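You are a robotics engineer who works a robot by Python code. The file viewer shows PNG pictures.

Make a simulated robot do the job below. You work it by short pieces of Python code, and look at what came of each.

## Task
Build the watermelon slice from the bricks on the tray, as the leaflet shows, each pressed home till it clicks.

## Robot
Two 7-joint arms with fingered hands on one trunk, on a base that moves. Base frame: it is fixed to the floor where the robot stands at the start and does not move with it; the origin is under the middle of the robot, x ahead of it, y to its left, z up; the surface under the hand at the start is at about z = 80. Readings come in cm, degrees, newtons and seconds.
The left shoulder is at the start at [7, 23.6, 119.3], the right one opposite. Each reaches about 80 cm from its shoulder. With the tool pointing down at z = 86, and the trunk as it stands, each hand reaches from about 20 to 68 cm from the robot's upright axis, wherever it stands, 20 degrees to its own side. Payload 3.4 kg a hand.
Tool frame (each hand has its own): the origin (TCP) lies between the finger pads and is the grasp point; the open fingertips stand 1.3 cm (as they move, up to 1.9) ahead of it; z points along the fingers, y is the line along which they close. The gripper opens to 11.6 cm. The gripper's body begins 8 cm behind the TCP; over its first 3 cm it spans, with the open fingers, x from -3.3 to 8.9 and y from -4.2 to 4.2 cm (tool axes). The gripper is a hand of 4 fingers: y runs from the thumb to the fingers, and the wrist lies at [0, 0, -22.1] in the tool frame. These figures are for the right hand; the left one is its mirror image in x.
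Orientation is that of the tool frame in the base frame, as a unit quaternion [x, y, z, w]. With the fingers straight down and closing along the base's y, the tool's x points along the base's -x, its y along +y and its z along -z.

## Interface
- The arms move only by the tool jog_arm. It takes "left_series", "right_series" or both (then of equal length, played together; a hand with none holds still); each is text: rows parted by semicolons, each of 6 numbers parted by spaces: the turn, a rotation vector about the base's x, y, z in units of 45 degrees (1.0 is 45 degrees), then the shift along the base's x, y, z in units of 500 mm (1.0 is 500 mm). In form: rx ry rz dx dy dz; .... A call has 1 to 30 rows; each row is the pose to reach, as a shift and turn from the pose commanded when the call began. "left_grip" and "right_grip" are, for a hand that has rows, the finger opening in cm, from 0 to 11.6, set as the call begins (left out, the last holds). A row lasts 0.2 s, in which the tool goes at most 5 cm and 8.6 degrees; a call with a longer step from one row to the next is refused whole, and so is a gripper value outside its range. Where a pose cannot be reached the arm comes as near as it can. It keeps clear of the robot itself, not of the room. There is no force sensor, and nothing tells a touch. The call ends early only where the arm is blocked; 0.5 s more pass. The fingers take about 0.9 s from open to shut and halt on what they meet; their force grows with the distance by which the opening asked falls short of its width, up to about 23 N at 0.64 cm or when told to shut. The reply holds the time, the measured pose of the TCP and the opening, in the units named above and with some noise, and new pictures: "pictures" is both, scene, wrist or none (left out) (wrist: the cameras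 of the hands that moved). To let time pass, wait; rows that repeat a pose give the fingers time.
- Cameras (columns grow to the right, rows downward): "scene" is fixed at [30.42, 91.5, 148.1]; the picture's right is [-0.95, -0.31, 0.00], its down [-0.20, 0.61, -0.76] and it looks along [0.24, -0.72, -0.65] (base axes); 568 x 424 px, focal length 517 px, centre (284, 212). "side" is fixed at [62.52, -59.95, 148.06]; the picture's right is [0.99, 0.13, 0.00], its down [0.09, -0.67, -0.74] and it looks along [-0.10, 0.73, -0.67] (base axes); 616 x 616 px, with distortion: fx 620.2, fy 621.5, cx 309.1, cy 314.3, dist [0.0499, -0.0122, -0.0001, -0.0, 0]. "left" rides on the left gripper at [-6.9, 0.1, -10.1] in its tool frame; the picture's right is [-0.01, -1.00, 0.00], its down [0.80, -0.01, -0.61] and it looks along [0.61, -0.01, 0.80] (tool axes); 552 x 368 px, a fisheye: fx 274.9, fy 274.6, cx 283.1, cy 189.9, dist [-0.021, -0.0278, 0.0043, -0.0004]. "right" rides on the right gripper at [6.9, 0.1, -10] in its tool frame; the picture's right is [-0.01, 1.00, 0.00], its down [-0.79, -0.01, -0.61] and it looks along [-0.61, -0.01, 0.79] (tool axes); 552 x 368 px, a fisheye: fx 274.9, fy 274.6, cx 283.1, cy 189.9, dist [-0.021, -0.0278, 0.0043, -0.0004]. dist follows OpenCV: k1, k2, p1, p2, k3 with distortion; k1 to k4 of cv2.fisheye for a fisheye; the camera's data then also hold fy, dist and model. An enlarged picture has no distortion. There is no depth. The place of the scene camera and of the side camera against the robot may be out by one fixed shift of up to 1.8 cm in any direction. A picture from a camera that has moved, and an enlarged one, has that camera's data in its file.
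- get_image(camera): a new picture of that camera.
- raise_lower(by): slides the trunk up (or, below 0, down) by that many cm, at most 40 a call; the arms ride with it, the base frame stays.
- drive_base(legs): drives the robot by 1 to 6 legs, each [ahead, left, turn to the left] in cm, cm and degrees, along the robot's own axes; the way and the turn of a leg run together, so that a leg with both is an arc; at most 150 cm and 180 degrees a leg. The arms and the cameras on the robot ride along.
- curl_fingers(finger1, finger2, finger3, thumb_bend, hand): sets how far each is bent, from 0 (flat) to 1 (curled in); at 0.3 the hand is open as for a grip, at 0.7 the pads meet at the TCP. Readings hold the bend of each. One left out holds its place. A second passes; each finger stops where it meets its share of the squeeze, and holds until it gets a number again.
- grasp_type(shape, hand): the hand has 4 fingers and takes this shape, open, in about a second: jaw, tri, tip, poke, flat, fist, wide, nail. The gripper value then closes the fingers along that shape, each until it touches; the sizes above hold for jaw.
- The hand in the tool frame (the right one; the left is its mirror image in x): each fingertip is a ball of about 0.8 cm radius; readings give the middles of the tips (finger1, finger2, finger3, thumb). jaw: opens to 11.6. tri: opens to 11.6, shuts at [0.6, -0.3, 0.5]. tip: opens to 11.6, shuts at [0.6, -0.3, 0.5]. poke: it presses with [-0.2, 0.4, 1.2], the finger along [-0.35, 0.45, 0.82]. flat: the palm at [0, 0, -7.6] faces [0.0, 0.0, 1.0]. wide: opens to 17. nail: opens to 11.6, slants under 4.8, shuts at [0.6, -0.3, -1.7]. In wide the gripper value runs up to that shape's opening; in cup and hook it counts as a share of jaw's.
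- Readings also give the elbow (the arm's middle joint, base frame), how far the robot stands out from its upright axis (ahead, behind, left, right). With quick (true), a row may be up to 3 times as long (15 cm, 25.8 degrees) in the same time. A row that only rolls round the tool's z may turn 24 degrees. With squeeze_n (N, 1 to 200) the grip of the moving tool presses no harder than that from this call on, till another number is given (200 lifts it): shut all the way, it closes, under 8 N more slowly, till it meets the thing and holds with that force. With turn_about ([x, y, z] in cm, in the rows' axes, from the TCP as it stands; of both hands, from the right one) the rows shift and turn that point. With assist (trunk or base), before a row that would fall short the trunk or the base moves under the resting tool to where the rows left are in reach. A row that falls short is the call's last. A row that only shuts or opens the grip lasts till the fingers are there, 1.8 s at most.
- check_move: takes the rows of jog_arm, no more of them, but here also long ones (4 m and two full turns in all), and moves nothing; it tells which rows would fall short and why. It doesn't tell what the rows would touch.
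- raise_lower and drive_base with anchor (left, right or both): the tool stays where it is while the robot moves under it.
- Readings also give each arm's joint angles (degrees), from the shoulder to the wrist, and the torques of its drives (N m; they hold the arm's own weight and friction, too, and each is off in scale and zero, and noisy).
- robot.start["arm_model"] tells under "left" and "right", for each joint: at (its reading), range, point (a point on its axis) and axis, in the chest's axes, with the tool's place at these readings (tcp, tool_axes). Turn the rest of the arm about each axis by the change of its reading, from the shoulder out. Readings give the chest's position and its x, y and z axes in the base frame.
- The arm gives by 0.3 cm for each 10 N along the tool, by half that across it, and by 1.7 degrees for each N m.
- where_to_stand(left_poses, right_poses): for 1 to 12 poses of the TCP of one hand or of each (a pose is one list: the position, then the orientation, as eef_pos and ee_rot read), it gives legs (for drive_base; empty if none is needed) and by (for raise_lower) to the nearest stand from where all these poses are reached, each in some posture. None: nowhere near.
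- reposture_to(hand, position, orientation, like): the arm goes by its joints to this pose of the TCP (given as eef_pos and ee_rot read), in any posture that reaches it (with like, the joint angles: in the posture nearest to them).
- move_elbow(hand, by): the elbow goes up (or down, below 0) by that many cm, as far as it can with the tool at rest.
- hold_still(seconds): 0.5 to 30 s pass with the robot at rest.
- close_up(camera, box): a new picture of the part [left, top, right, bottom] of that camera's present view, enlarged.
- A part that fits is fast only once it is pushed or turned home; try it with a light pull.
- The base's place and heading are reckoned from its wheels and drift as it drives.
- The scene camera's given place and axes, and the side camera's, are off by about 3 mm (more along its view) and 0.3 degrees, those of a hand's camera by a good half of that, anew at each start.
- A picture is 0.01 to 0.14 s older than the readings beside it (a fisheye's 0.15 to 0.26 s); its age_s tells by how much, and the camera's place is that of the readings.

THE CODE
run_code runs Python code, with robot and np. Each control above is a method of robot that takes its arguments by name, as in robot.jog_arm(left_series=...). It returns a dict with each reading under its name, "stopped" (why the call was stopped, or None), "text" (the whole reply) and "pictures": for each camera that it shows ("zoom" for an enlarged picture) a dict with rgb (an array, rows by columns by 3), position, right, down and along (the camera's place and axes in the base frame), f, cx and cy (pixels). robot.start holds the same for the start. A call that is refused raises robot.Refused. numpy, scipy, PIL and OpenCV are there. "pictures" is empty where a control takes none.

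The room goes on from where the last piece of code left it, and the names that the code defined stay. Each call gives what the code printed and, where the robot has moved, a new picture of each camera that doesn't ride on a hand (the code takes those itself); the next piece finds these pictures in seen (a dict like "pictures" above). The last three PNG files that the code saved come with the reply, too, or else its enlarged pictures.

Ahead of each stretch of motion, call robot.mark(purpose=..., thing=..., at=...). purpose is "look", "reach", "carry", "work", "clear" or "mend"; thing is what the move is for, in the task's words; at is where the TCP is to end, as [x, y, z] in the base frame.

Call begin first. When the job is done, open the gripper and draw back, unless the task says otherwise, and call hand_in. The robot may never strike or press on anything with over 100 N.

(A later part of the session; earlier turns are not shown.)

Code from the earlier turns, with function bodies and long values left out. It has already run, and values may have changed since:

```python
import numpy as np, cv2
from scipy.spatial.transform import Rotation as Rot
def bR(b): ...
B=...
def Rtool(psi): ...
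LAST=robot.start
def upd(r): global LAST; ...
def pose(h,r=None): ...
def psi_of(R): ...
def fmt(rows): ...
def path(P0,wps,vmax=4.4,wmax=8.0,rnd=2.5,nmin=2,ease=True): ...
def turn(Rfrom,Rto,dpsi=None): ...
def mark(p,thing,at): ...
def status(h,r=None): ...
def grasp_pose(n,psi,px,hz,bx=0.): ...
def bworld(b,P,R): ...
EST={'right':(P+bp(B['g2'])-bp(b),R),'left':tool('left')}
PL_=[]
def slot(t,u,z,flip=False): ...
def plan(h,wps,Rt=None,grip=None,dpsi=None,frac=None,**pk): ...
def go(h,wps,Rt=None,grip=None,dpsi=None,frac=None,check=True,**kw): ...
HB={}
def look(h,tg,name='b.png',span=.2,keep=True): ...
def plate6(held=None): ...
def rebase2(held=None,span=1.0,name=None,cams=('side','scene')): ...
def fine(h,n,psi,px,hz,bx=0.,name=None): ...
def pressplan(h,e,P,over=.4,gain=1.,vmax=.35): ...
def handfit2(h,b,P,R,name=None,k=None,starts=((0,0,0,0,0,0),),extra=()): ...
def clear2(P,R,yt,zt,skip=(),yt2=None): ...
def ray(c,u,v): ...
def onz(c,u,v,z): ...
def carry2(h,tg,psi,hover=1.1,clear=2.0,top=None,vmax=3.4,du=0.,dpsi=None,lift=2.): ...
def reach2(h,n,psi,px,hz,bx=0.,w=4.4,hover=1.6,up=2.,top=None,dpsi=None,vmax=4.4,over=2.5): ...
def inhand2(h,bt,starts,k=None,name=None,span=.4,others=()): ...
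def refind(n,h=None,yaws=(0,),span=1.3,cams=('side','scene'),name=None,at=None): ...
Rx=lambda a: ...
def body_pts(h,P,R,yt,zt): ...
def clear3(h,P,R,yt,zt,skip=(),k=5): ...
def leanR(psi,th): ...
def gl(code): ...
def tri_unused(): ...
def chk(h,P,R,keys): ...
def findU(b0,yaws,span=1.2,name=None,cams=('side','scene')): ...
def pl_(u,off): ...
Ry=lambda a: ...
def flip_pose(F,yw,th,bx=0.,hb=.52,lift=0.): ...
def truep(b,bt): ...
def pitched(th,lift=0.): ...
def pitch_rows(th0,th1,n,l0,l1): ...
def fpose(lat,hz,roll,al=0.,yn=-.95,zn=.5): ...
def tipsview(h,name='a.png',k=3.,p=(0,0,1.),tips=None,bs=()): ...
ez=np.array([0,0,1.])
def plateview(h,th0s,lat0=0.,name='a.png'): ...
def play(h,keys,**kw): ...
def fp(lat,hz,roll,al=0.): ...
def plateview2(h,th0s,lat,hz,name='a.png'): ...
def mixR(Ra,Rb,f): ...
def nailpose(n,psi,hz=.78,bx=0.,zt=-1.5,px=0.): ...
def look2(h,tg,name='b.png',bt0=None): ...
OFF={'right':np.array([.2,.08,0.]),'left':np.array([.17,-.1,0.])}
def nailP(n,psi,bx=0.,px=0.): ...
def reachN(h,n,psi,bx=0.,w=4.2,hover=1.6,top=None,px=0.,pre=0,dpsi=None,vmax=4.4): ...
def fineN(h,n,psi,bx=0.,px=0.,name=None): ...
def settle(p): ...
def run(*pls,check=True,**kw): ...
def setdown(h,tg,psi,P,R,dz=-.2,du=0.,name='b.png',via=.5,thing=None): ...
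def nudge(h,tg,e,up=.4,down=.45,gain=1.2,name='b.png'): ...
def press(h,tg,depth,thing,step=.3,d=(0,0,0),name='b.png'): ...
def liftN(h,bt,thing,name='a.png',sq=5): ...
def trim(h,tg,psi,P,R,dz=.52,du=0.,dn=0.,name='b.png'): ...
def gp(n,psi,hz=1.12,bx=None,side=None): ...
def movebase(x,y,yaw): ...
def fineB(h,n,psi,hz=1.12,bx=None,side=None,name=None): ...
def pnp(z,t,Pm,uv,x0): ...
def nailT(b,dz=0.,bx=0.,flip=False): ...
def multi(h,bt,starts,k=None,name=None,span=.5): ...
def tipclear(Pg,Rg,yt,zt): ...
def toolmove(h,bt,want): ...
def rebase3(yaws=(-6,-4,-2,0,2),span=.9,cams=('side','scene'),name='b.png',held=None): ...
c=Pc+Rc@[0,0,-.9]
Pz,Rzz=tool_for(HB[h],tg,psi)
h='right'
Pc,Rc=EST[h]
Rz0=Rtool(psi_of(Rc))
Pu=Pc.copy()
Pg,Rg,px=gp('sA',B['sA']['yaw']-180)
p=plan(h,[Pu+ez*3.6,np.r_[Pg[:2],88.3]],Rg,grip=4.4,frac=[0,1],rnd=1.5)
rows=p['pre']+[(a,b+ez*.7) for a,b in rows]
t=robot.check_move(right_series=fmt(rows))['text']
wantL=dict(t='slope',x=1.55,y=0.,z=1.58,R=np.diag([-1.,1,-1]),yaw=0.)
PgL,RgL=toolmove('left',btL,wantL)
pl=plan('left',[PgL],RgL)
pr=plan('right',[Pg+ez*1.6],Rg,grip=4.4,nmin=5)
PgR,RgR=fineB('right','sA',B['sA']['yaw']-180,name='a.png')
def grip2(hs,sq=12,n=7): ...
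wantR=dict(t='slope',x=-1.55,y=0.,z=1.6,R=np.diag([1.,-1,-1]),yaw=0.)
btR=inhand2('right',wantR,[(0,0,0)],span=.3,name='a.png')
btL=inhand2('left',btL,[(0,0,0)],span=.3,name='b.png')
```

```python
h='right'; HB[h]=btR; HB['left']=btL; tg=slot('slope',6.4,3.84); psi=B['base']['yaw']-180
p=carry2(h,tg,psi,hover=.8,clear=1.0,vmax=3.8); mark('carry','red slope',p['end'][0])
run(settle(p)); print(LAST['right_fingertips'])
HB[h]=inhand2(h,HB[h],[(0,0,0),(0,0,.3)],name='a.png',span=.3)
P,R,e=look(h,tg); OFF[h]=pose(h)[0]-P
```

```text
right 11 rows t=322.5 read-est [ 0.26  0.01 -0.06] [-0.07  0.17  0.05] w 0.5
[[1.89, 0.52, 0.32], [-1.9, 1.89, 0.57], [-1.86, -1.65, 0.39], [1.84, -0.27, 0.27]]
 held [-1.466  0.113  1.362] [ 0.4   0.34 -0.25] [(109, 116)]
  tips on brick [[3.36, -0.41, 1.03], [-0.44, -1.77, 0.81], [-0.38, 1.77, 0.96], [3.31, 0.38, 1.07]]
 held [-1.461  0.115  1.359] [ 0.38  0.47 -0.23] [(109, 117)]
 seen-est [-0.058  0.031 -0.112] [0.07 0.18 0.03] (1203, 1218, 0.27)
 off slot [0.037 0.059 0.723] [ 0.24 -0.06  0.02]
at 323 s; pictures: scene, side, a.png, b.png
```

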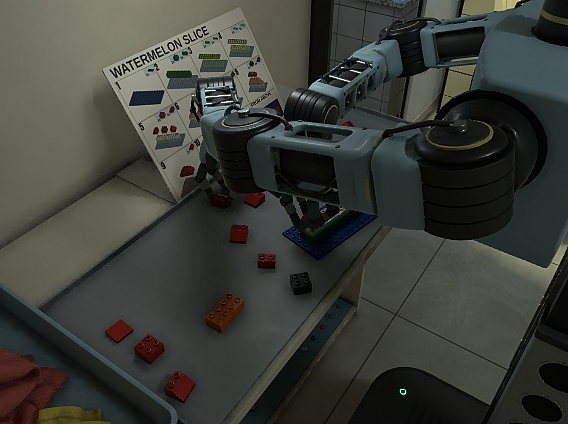

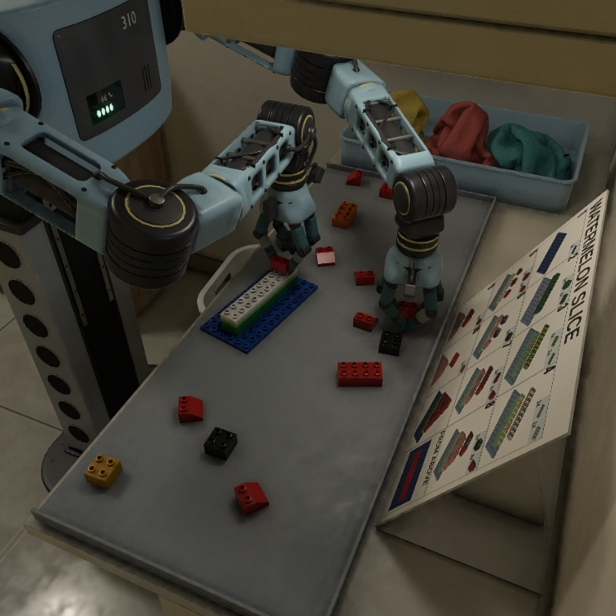

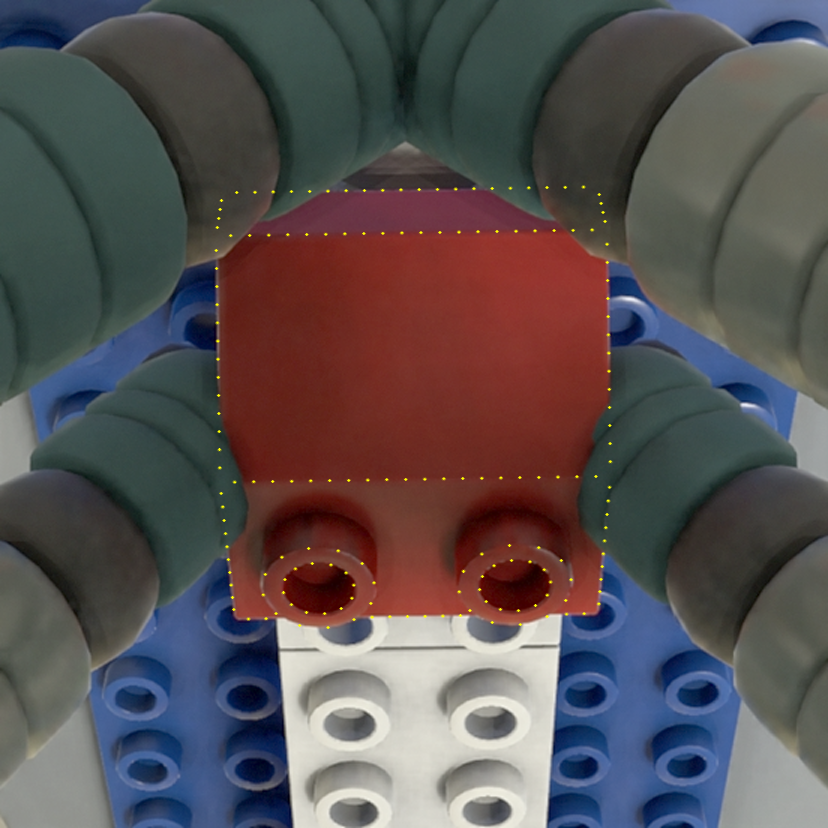

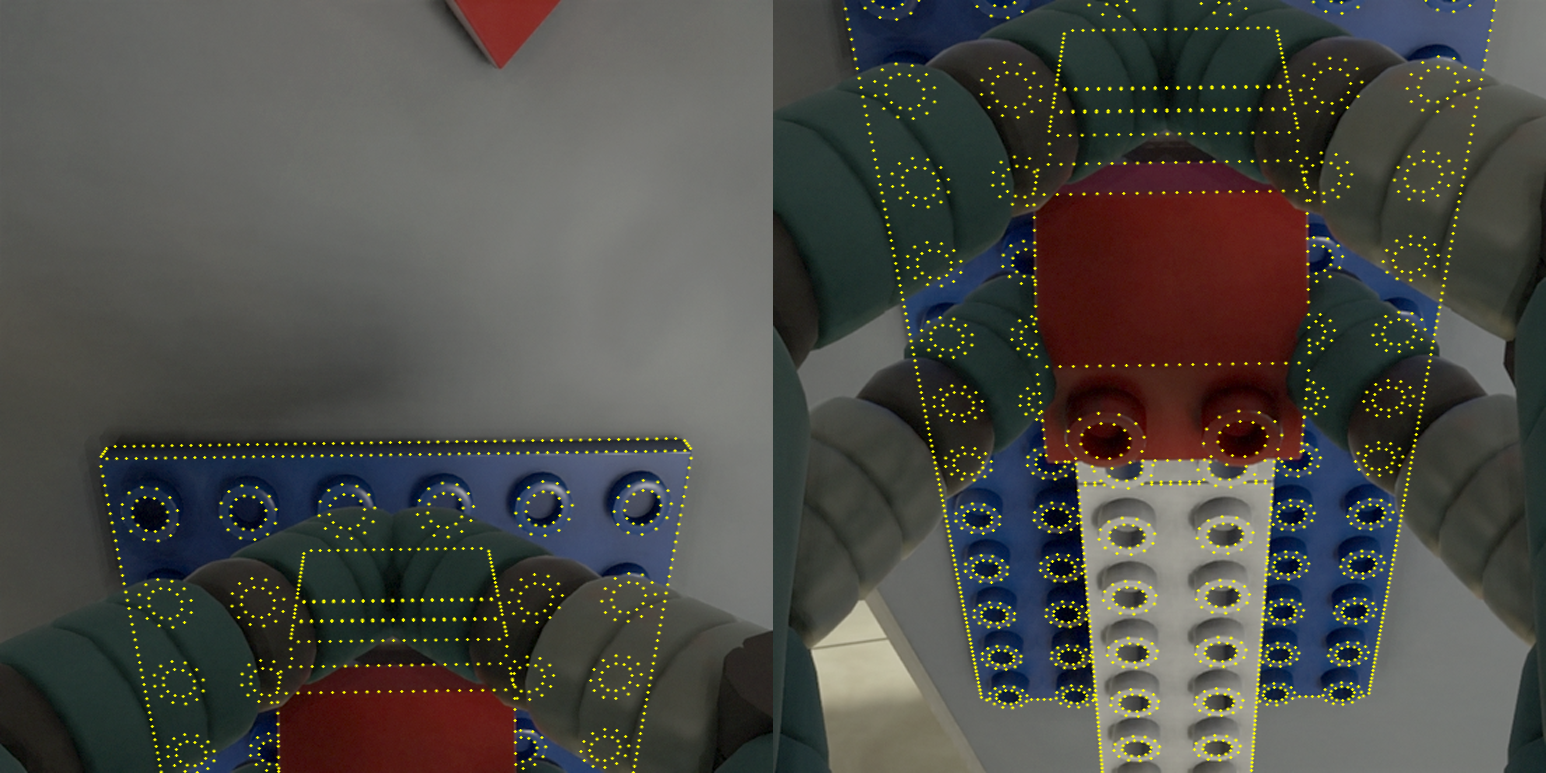

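```python
P,R,e=setdown(h,tg,psi,P,R,dz=.1,via=.52,thing='red slope'); print(LAST['right_fingertips'])
```

```text
seen-est [-0.004  0.022  0.015] [0.25 0.33 0.16] (1186, 1202, 0.29)
 off slot [0.022 0.008 0.382] [ 0.54 -0.9   0.28] [(108, 114)] load 0.27 read-seen [ 0.33 -0.05  0.04]
[[1.89, 0.52, 0.32], [-1.9, 1.89, 0.57], [-1.94, -1.55, 0.45], [1.84, -0.27, 0.27]]
at 324 s; pictures: scene, side, b.png
```

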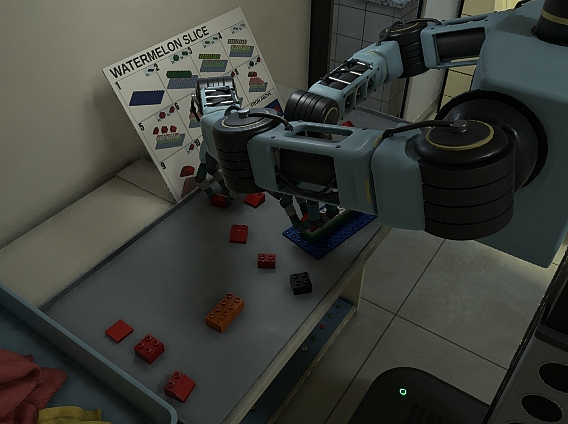

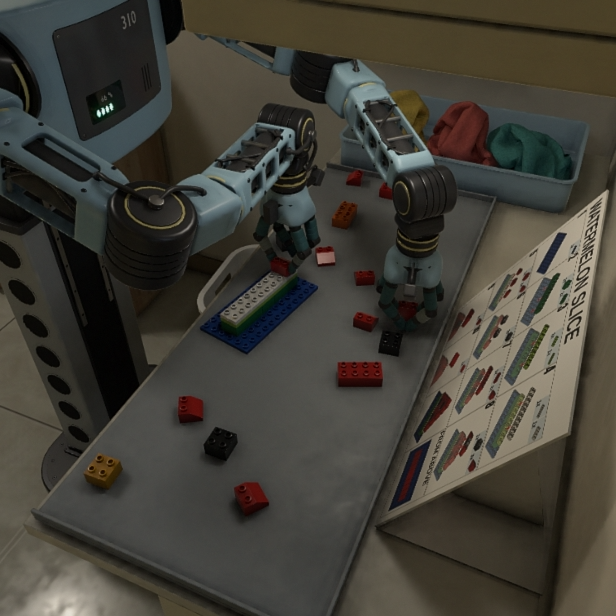

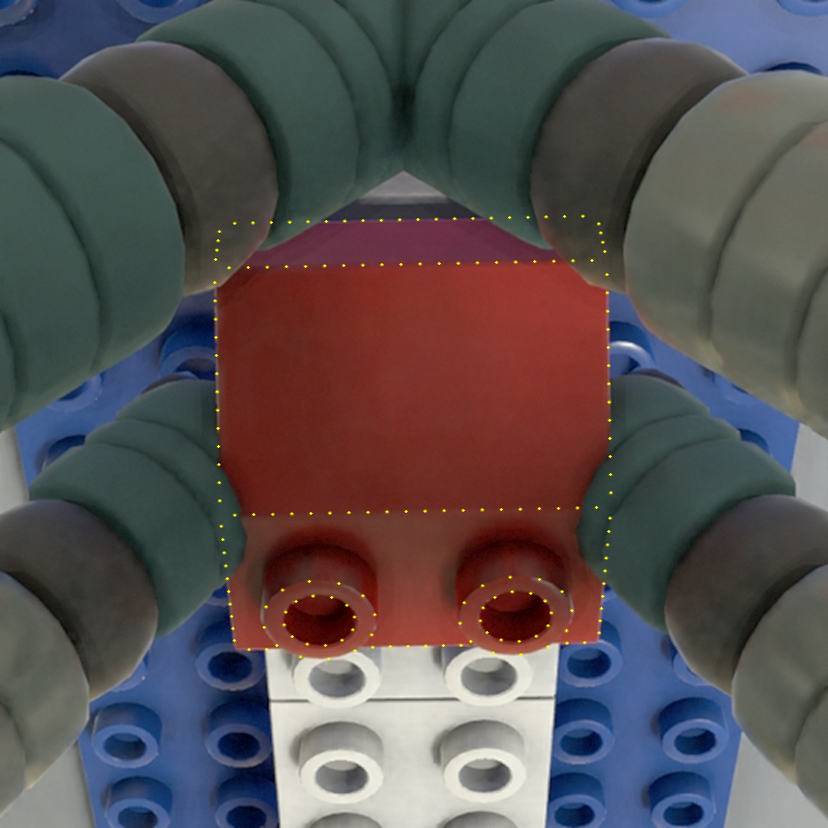

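```python
P,R,e=press(h,tg,.8,'red slope',step=.27)
```

```text
tq [4.31, -1.18, 0.58, 0.29, -0.3, 0.35, 0.16] [[1.89, 0.52, 0.32], [-1.9, 1.89, 0.57], [-1.91, -1.75, 0.41], [1.84, -0.27, 0.27]]
 seen-est [-0.111 -0.058  0.224] [0.11 0.28 0.17] (1163, 1177, 0.3)
 off slot [0.042 0.01  0.127] [ 0.18 -3.57  0.08] [(118, 127)] load 0.69 read-seen [ 0.43  0.03 -0.17]
at 325 s; pictures: scene, side, b.png
```

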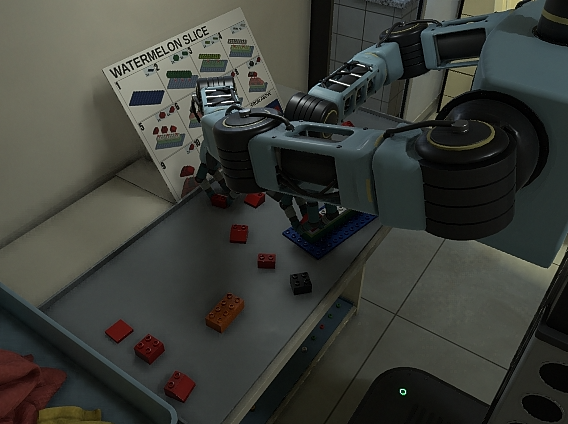

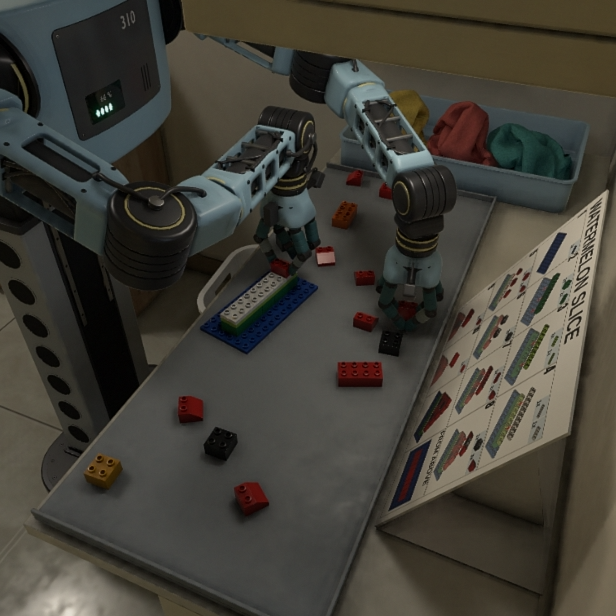

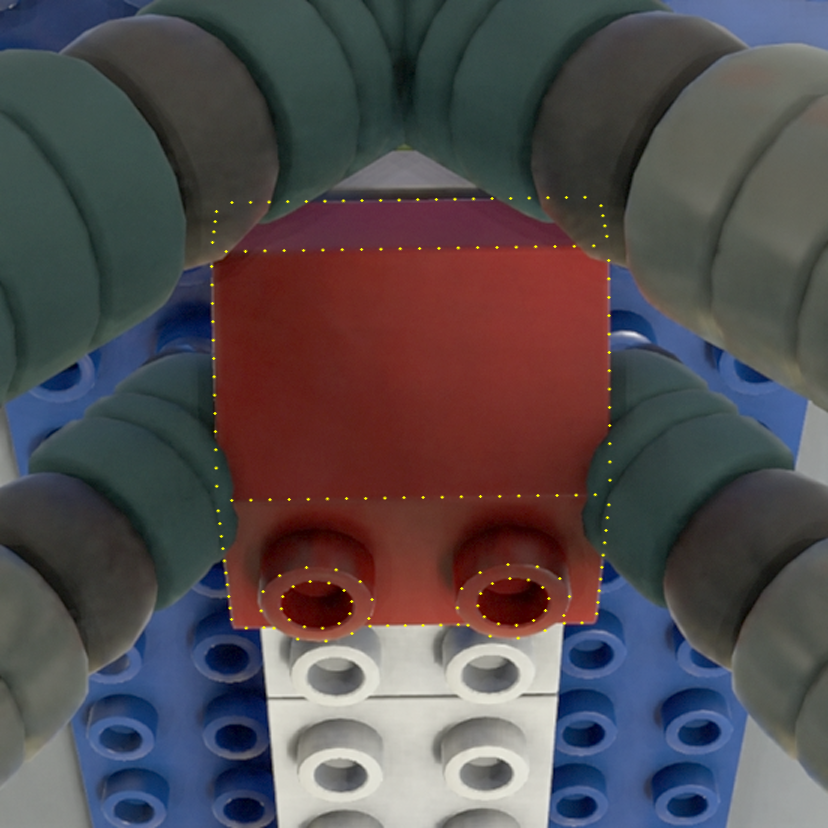

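```python
def leanpress(h,tg,a,dd,px,thing,n=3,zc=1.0,name='b.png'):
    Pc,Rc=EST[h]; c=Pc+Rc@[px,0,zc]; keys=[]; Rb=bR(B['base'])
    for k in range(1,n+1):
        Q=Rot.from_rotvec(np.radians(a*k/n)*Rb[:,1]).as_matrix(); keys.append((c+Q@(Pc-c)-ez*dd*k/n,Q@Rc))
    mark('work','press the %s home'%thing,keys[-1][0]); r=play(h,keys); print(r[h+'_fingertips'],r[h+'_joint torques'])
    return look2(h,tg,name=name)
P,R,e=leanpress(h,tg,4.,.3,-1.9,'red slope')
```

```text
[[1.89, 0.52, 0.32], [-1.9, 1.89, 0.57], [-1.91, -1.58, 0.37], [1.84, -0.27, 0.27]] [4.0, -1.12, -0.45, -0.24, -0.56, 1.26, 0.12]
 seen-est [ 0.061 -0.025  0.063] [-0.07  0.16  0.22] (1166, 1203, 0.29)
 off slot [0.016 0.017 0.03 ] [0.19 0.1  0.07] [(134, 139)] load 0.75 read-seen [ 0.26  0.   -0.01]
at 328 s; pictures: scene, side, b.png
```

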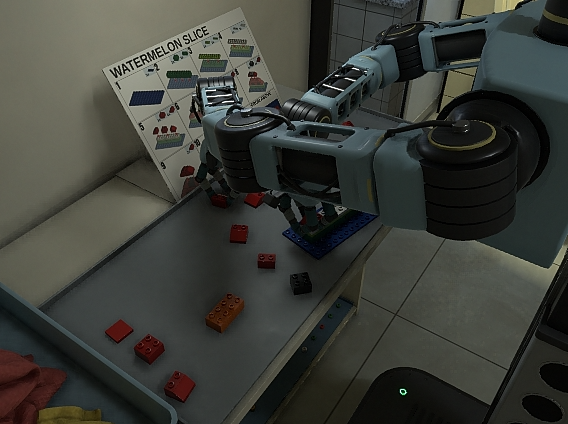

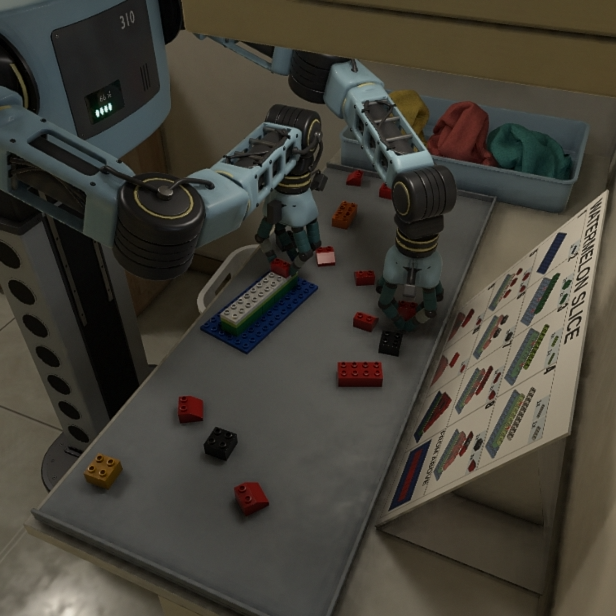

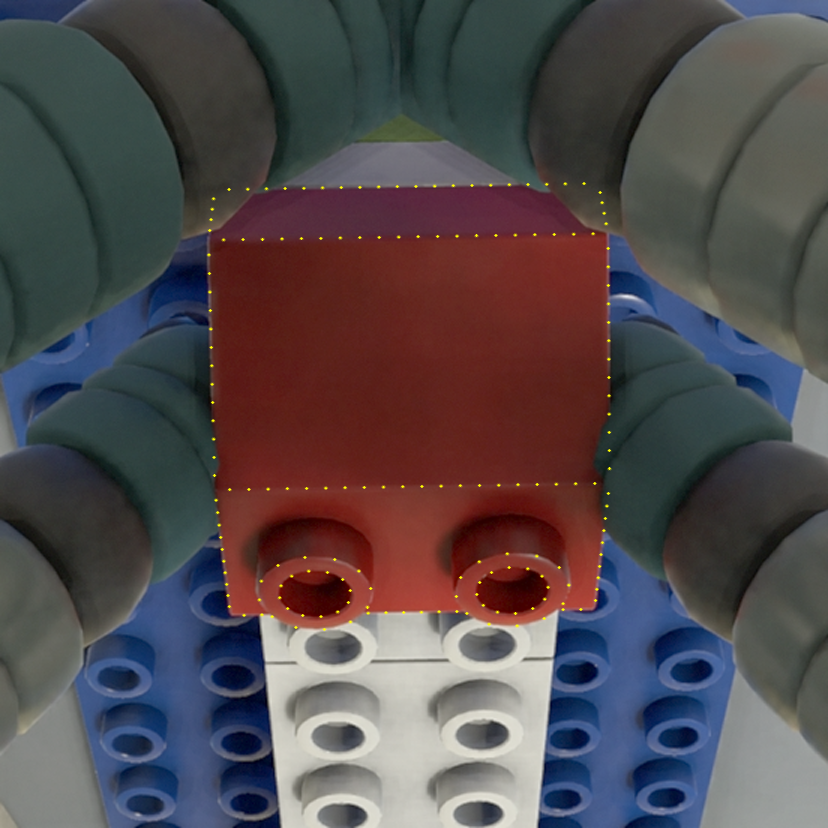

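```python
PL_.append(dict(tg)); B.pop('sA',None)
def rowsof(*pls):
    ln=lambda p: len(p.get('pre',[]))+p.get('post',0)
    n=max(ln(p)+len(path(p['P'],p['K'],**p['pk'])) for p in pls); out={}
    for p in pls:
        rows=path(p['P'],p['K'],**{**p['pk'],'nmin':n-ln(p)}); o=p.get('o',np.zeros(3)); rows=[(a,b+o) for a,b in rows]
        out[p['h']]=p.get('pre',[])+rows+rows[-1:]*p.get('post',0)
    return out
def sep(rows,w={'left':2.9,'right':2.9}):
    n=len(next(iter(rows.values()))); res=[]
    for i in range(n):
        S={}
        for h_ in('left','right'):
            P_,R_=EST[h_]
            if h_ in rows: P_=P_+rows[h_][i][1]; R_=Rot.from_rotvec(rows[h_][i][0]).as_matrix()@R_
            S[h_]=body_pts(h_,P_,R_,w[h_],.5)
        A=np.array([np.r_[p,r_] for p,r_,_ in S['left']]); C=np.array([np.r_[p,r_] for p,r_,_ in S['right']])
        res.append(round(float((np.linalg.norm(A[:,None,:3]-C[None,:,:3],axis=2)-A[:,None,3]-C[None,:,3]).min()),1))
    return res
def run2(*pls,dry=False,**kw):
    rows=rowsof(*pls); a={h_+'_series':fmt(r_) for h_,r_ in rows.items()}; s=sep(rows); t=robot.check_move(**a)['text']
    ok='every row is in reach' in t and 'short' not in t
    if dry or not ok or min(s)<1.5:
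        print(len(s),'rows, sep',s,t[:400])
        if dry: return rows
        raise RuntimeError('reach/sep')
    for p in pls:
        if p['grip'] is not None: a[p['h']+'_grip']=p['grip']
    r=upd(robot.jog_arm(**a,**kw))
    for p in pls:
        h_=p['h']; EST[h_]=p['end']; P2,R2=pose(h_); print('%s %d rows t=%.1f sep %.1f read-est'%(h_,len(s),r['time_s'],min(s)),(P2-EST[h_][0]).round(2),turn(EST[h_][1],R2).round(2),'w',r[h_+'_gripper_width'])
    if r.get('stopped'): print(r['text']); raise RuntimeError('stopped')
    return r
def leave(h,load,wps,Rt,grip=4.4,up=3.2,frac=None,dpsi=None,**pk):
    """open while the load is eased, rise, then follow wps"""
    P,R=EST[h]; o=ez*(load+.1); w=turn(R,Rt,dpsi); frac=frac or [1]*len(wps)
    K=[(P+o+ez*up,w*0)]+[(np.array(p,float),w*f) for p,f in zip(wps,frac)]
    return dict(h=h,P=P+o,K=K,pk={'rnd':1.6,**pk},end=(np.array(wps[-1],float),Rt),grip=grip,o=o,pre=[(np.zeros(3),o*.5),(np.zeros(3),o)],post=1)
def delay(p,n):
    p['pre']=[(np.zeros(3),np.zeros(3))]*n+p.get('pre',[]); return p
refind('k1',cams=('side',),span=.4)
PgK,RgK=grasp_pose('k1',-105.1,1.9,1.25); print(clear3('right',PgK,RgK,3.,.45,skip=('k1',)))
pr=leave('right',.7,[np.r_[PgK[:2],88.5],PgK+ez*1.6],RgK)
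tgL=slot('slope',-6.4,3.84,True)
pl=delay(settle(carry2('left',tgL,psi,hover=.8,clear=1.0,vmax=4.)),5)
rows=run2(pl,pr,dry=True)
```

```text
k1 moved [ 0.01 -0.    0.  ] 0.0 [(231, 252)]
[('sC', (1.15, 'f')), ('sB', (2.01, 'f')), ('tray', (2.67, 'f')), ('ye', (5.55, 'f')), ('rimR', (12.06, 'f'))]
16 rows, sep [8.0, 8.1, 8.9, 9.0, 9.0, 8.2, 8.2, 7.8, 5.6, 2.3, 0.2, 2.5, 6.4, 8.4, 8.8, 8.8] every row is in reach
left fingertips at the last pose, as now bent (base frame): [[41.6, 5.3, 86.8], [44.4, 8.1, 86.7], [41.2, 9.7, 86.7], [40.6, 5.8, 86.8]]
right fingertips at the last pose, as now bent (base frame): [[46.2, -13.5, 84.1], [46.5, -17.6, 84.0], [43.2, -16.6, 84.0], [45.4, -13.3, 84.1]]
at 330 s; pictures: scene, side, 1269_zoom.png
```

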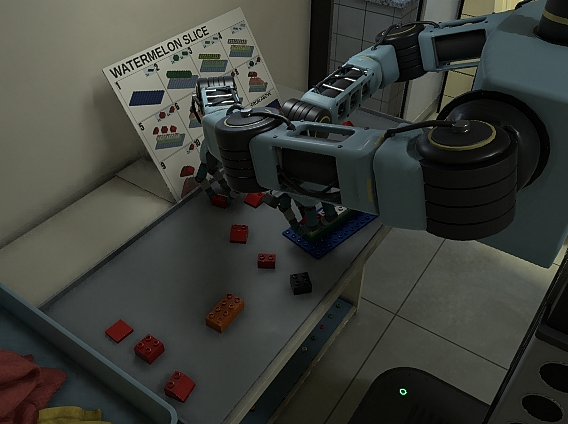

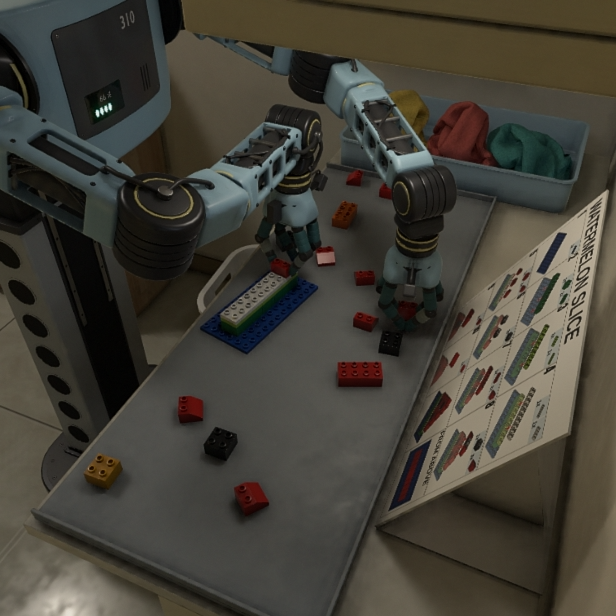

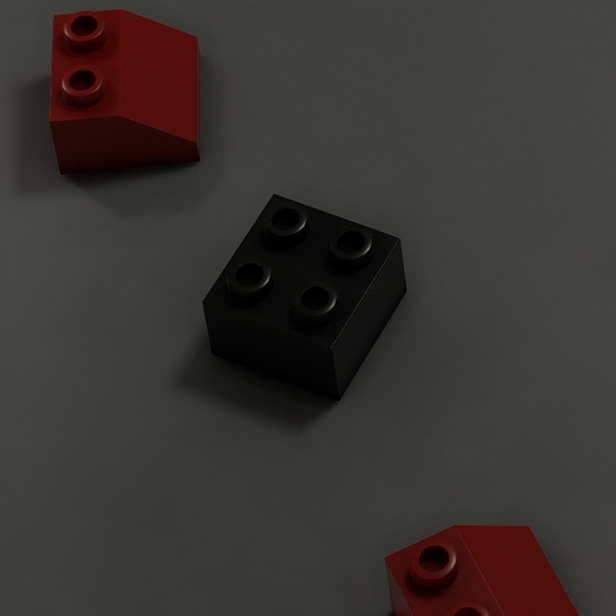

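```python
pr=leave('right',.6,[np.r_[PgK[:2],88.8],PgK+ez*1.6],RgK); pr['post']=4
pl=delay(settle(carry2('left',tgL,psi,hover=.8,clear=1.0,vmax=4.)),7)
print(sep(rowsof(pl,pr)))
mark('carry','red slope',pl['end'][0]); run2(pl,pr); print(LAST['left_fingertips'])
h='left'; tg=tgL
rebase2(span=.5,name='a.png',held=bworld(HB[h],*EST[h])); tg=slot('slope',-6.4,3.84,True); psi=B['base']['yaw']-180
P,R,e=look(h,tg); OFF[h]=pose(h)[0]-P
```

```text
[8.0, 8.1, 9.0, 8.9, 9.0, 9.6, 11.4, 13.4, 14.2, 12.0, 10.2, 9.8, 8.0, 7.1, 7.5, 8.7, 8.8, 8.8]
left 18 rows t=334.9 sep 7.1 read-est [ 0.17 -0.19 -0.07] [0.05 0.01 0.  ] w 0.52
right 18 rows t=334.9 sep 7.1 read-est [ 0.42 -0.06  0.17] [-0.05  0.25  0.15] w 4.36
[[-1.81, 0.7, 0.31], [1.94, 1.91, 0.54], [1.93, -1.64, 0.53], [-1.88, -0.43, 0.42]]
 plate moved [-0.012 -0.04   0.   ] -0.16 [(778, 861), (1161, 1311)]
 held [1.545 0.014 1.525] [ 0.2   0.01 -0.07] [(112, 115)]
 seen-est [-0.034 -0.193  0.06 ] [-0.07 -0.21  0.05] (1163, 1179, 0.34)
 off slot [-0.211 -0.051  0.897] [-0.58 -0.21  0.09]
at 335 s; pictures: scene, side, a.png, b.png
```

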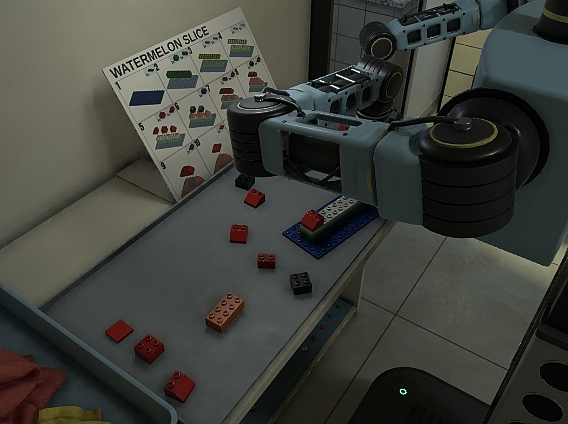

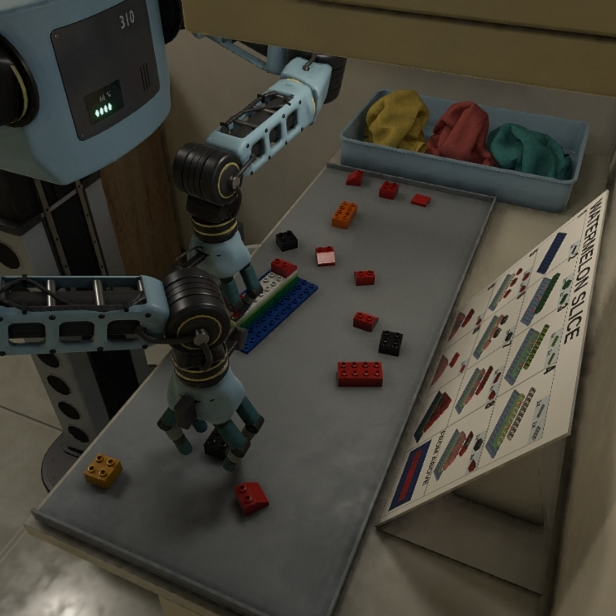

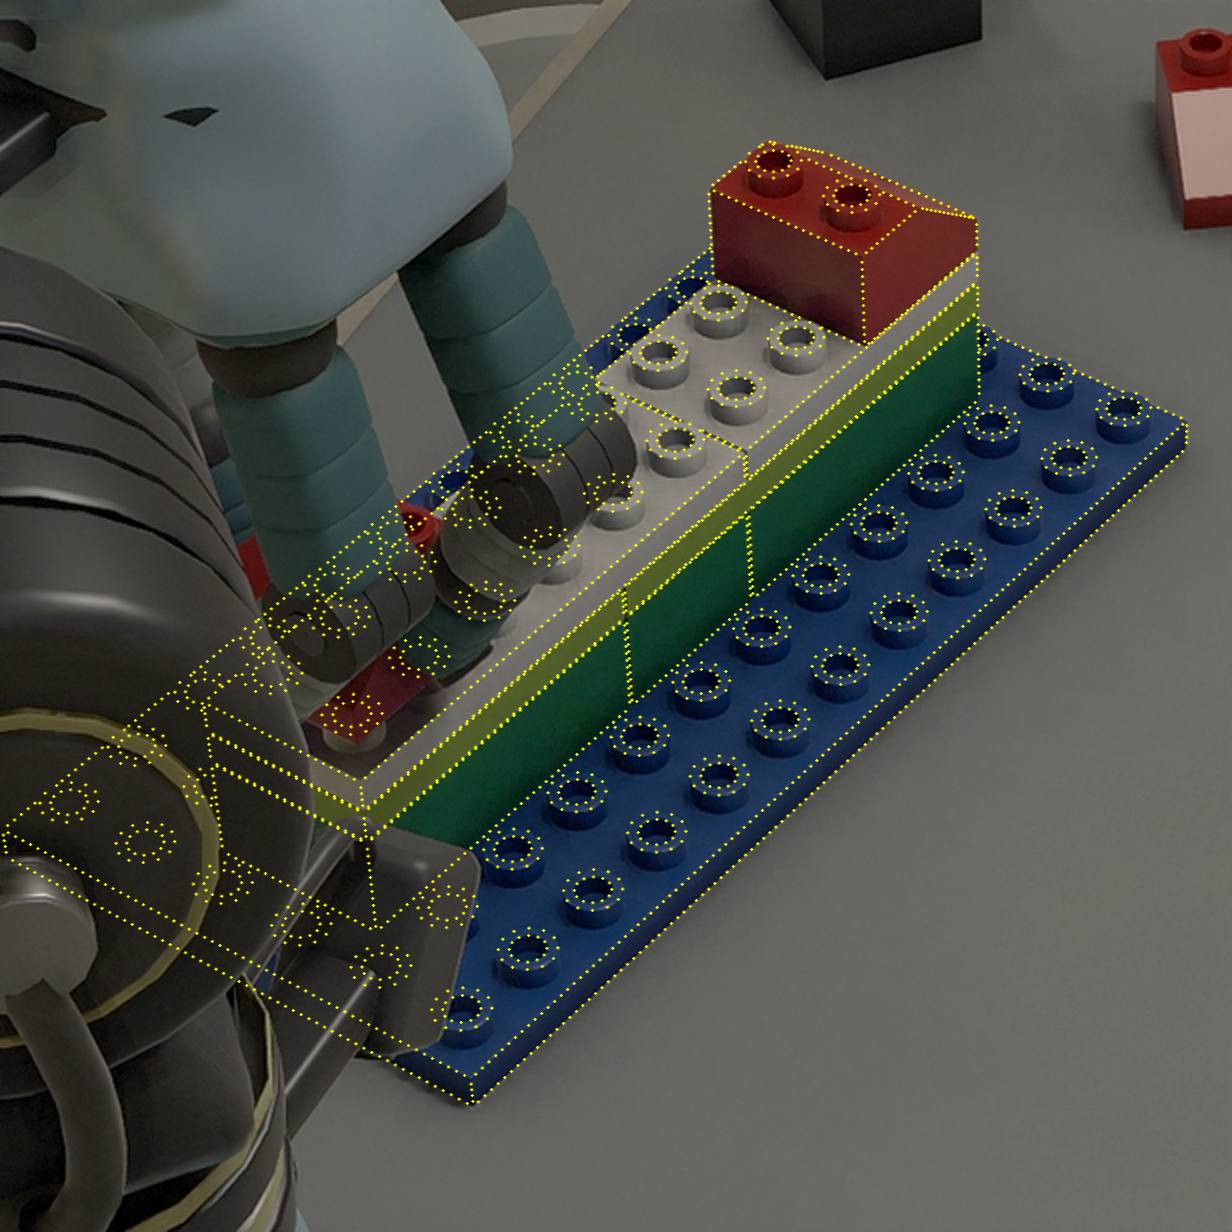

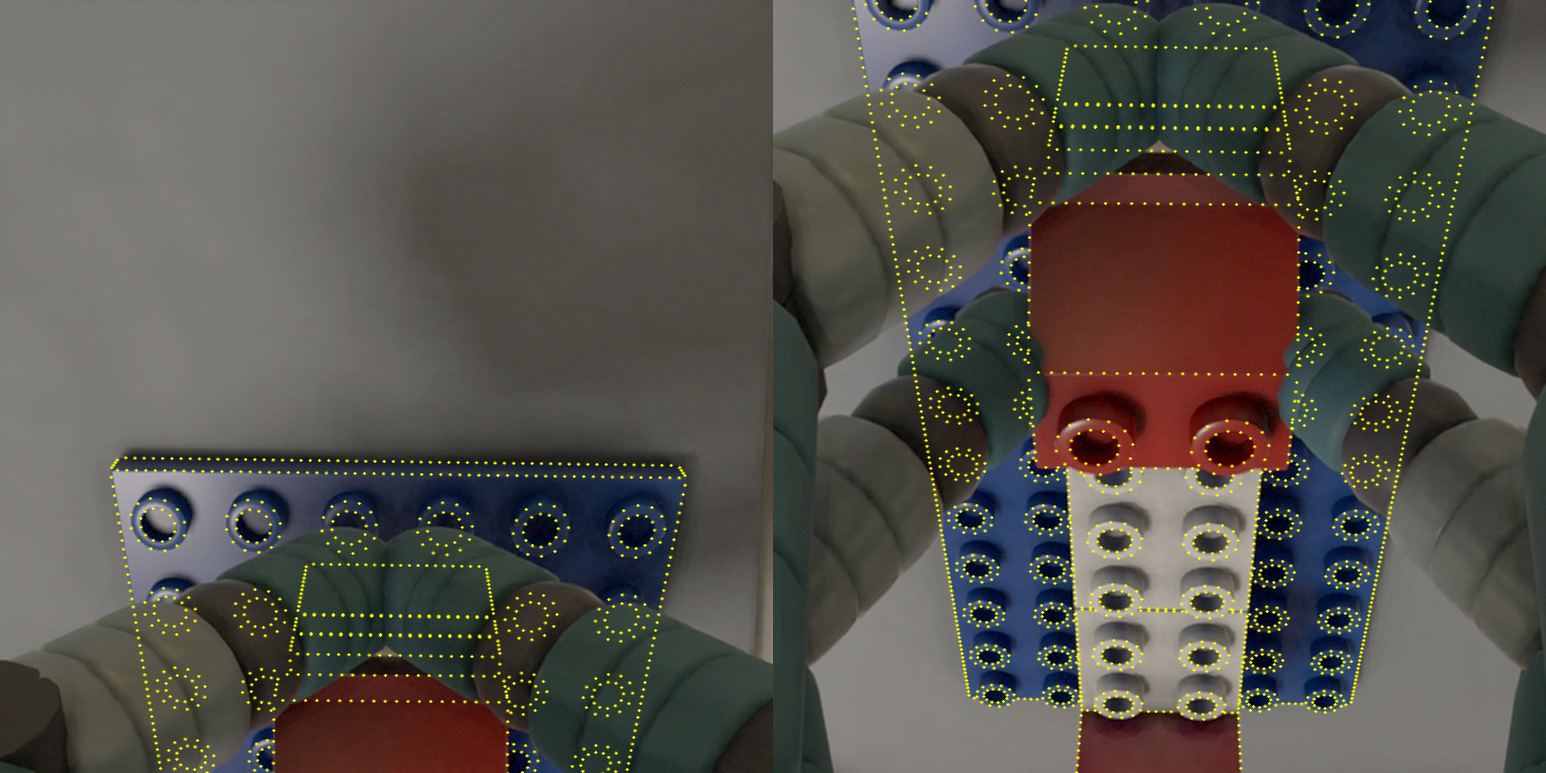

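```python
P,R,e=trim(h,tg,psi,P,R,dz=.55)
```

```text
held [1.55  0.017 1.535] [ 0.19  0.02 -0.1 ] [(113, 115)]
 seen-est [-0.003  0.038  0.145] [-0.26 -0.3   0.15] (1197, 1213, 0.34)
 off slot [0.035 0.016 0.682] [-0.17  0.11  0.14]
at 336 s; pictures: scene, side, b.png
```

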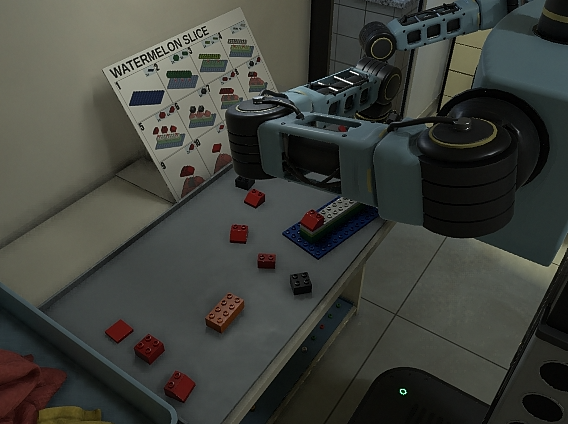

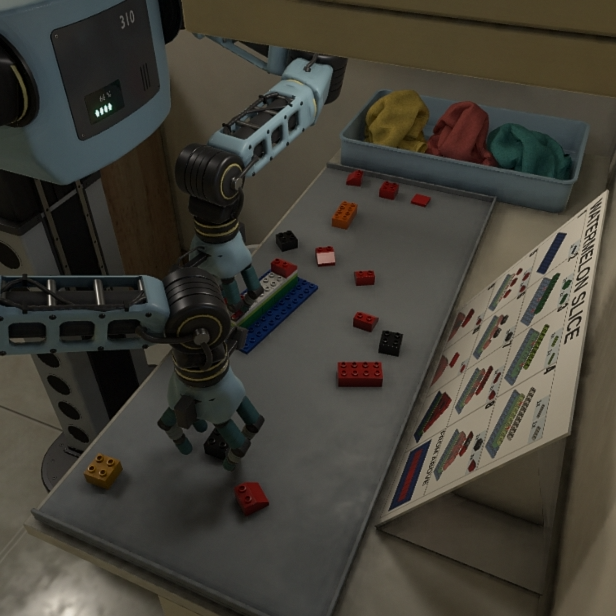

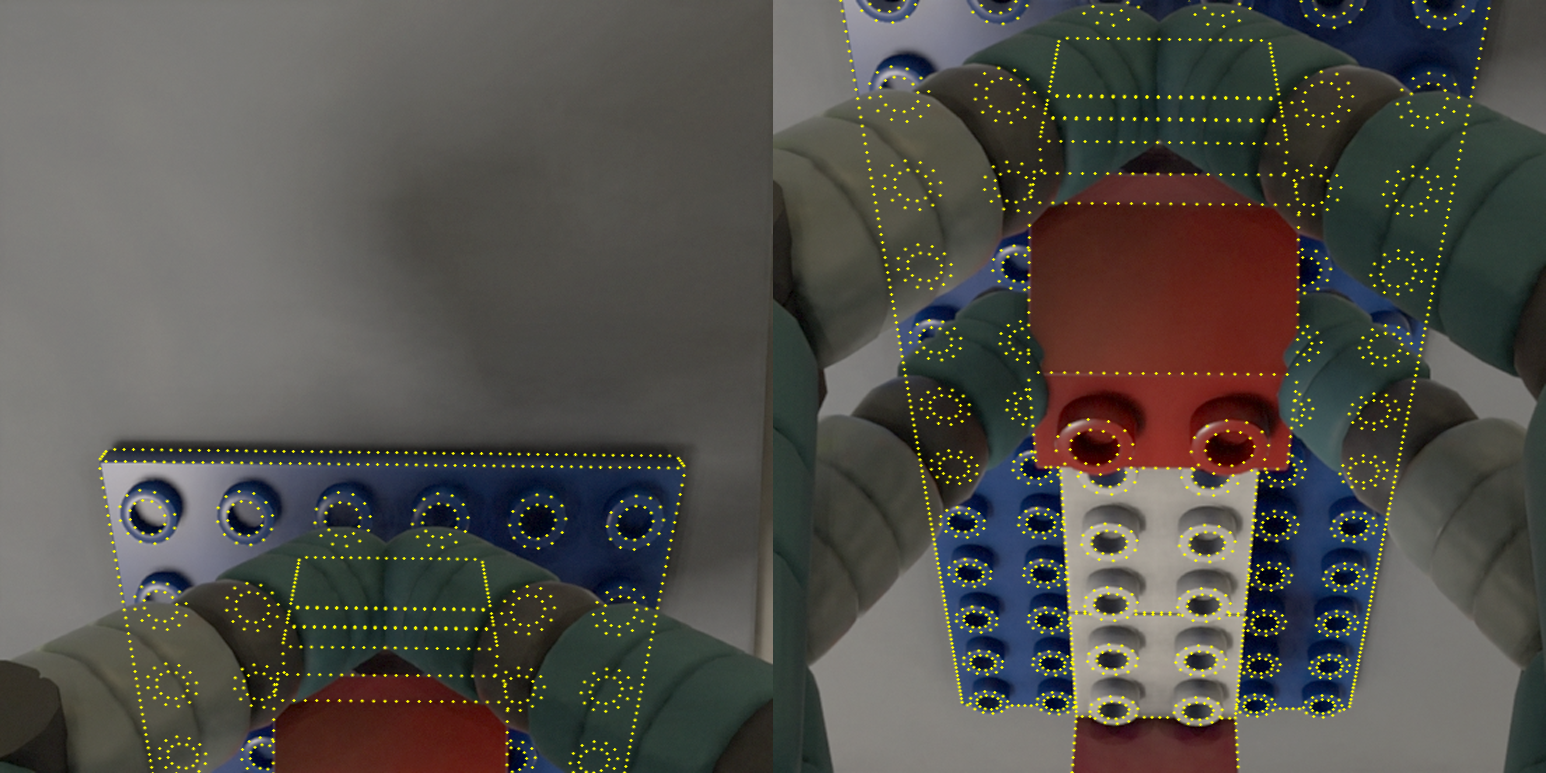

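```python
P,R,e=setdown(h,tg,psi,P,R,dz=.1,via=.55,thing='red slope'); print(LAST['left_fingertips'])
```

```text
seen-est [ 0.06   0.175 -0.206] [ 0.18 -0.32 -0.22] (1188, 1206, 0.36)
 off slot [ 0.148 -0.025  0.436] [-0.05  0.38 -0.51] [(113, 118)] load 0.24 read-seen [ 0.11 -0.11 -0.03]
[[-1.81, 0.7, 0.31], [1.94, 1.81, 0.47], [1.88, -1.75, 0.39], [-1.88, -0.43, 0.42]]
at 337 s; pictures: scene, side, b.png
```

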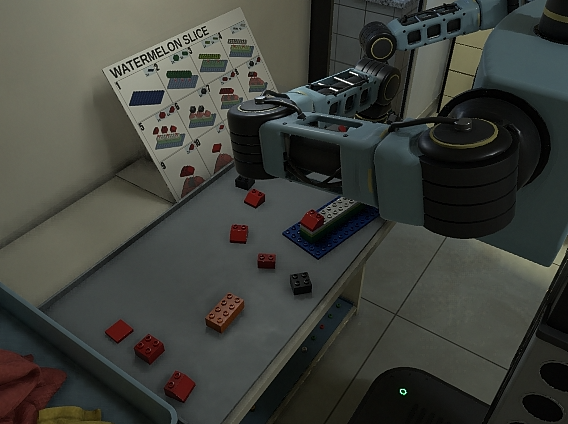

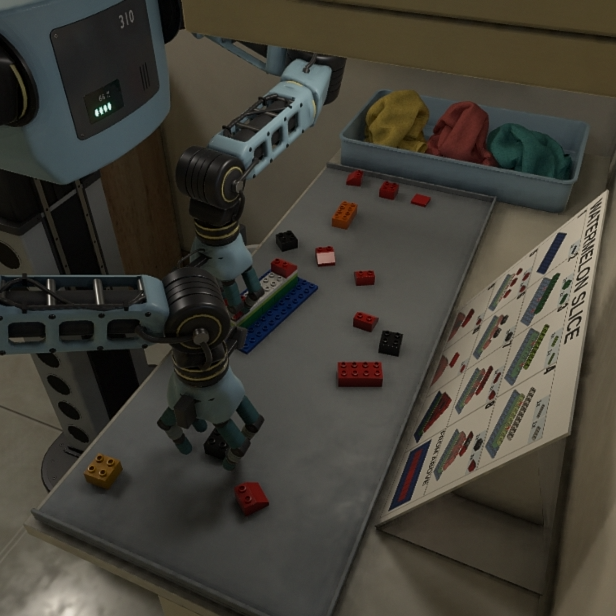

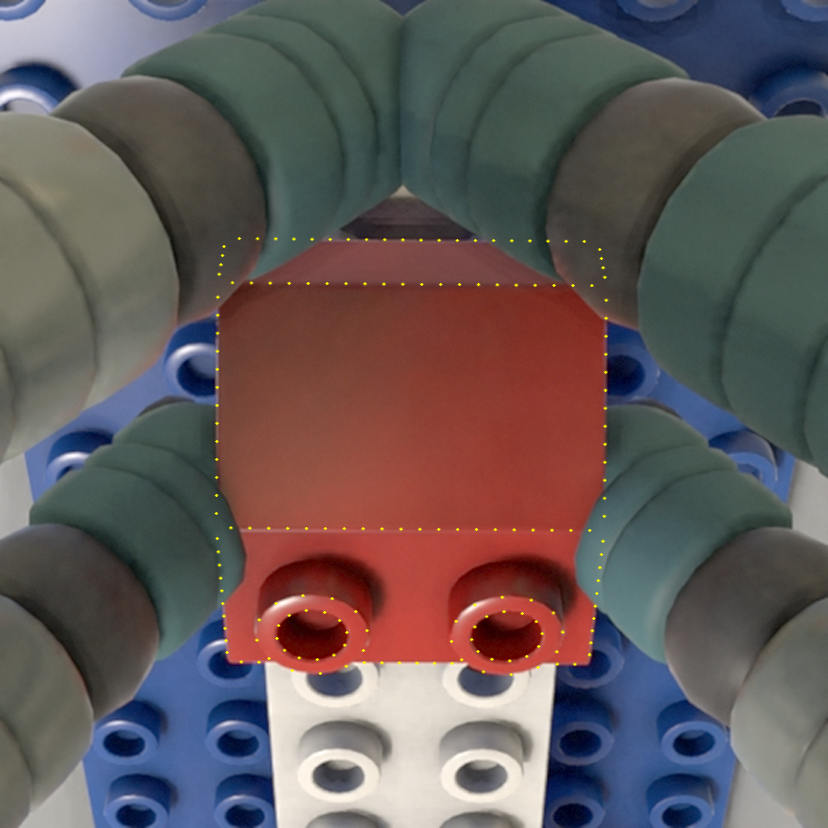

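```python
def nudge(h,tg,e,up=.36,k=1.,extra=.03,thing='brick'):
    Pc,Rc=EST[h]; Rb=bR(B['base']); v=-np.r_[e[0][:2],0]; v=v*k+extra*np.sign(v)*(abs(v)>.04); d=Rb@v; mark('work','seat the '+thing,Pc+d)
    play(h,[(Pc+d*.5+ez*up,Rc),(Pc+d+ez*up*.9,Rc),(Pc+d,Rc),(Pc+d,Rc)]); return look2(h,tg)
P,R,e=nudge(h,tg,e,thing='red slope')
```

```text
seen-est [ 0.056  0.158 -0.192] [ 0.24 -0.34 -0.17] (1184, 1205, 0.34)
 off slot [ 0.072 -0.057  0.43 ] [ 0.01  0.41 -0.28] [(113, 119)] load 0.23 read-seen [ 0.12 -0.1  -0.05]
at 338 s; pictures: scene, side, b.png
```

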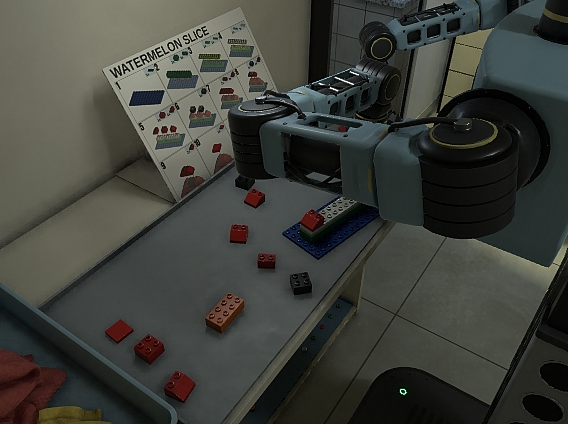

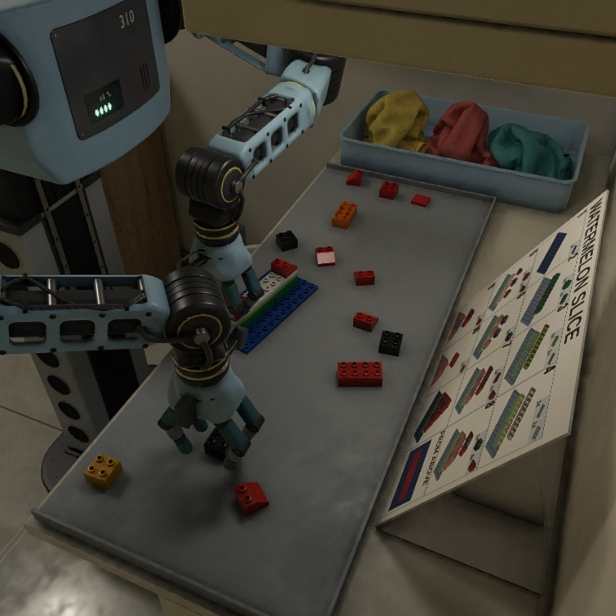

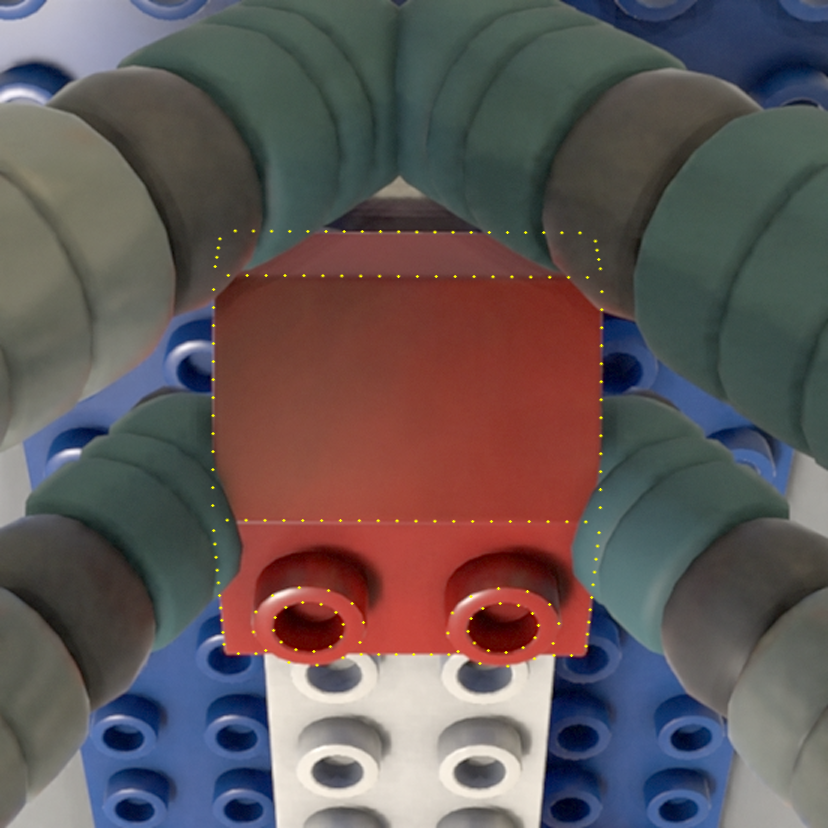

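```python
P,R,e=nudge(h,tg,e,thing='red slope',extra=.02)
```

```text
seen-est [-0.004  0.168 -0.081] [ 0.21 -0.29 -0.27] (1188, 1209, 0.35)
 off slot [-0.029  0.001  0.363] [ 0.34 -1.51 -0.23] [(114, 119)] load 0.20 read-seen [ 0.18 -0.11 -0.16]
at 339 s; pictures: scene, side, b.png
```

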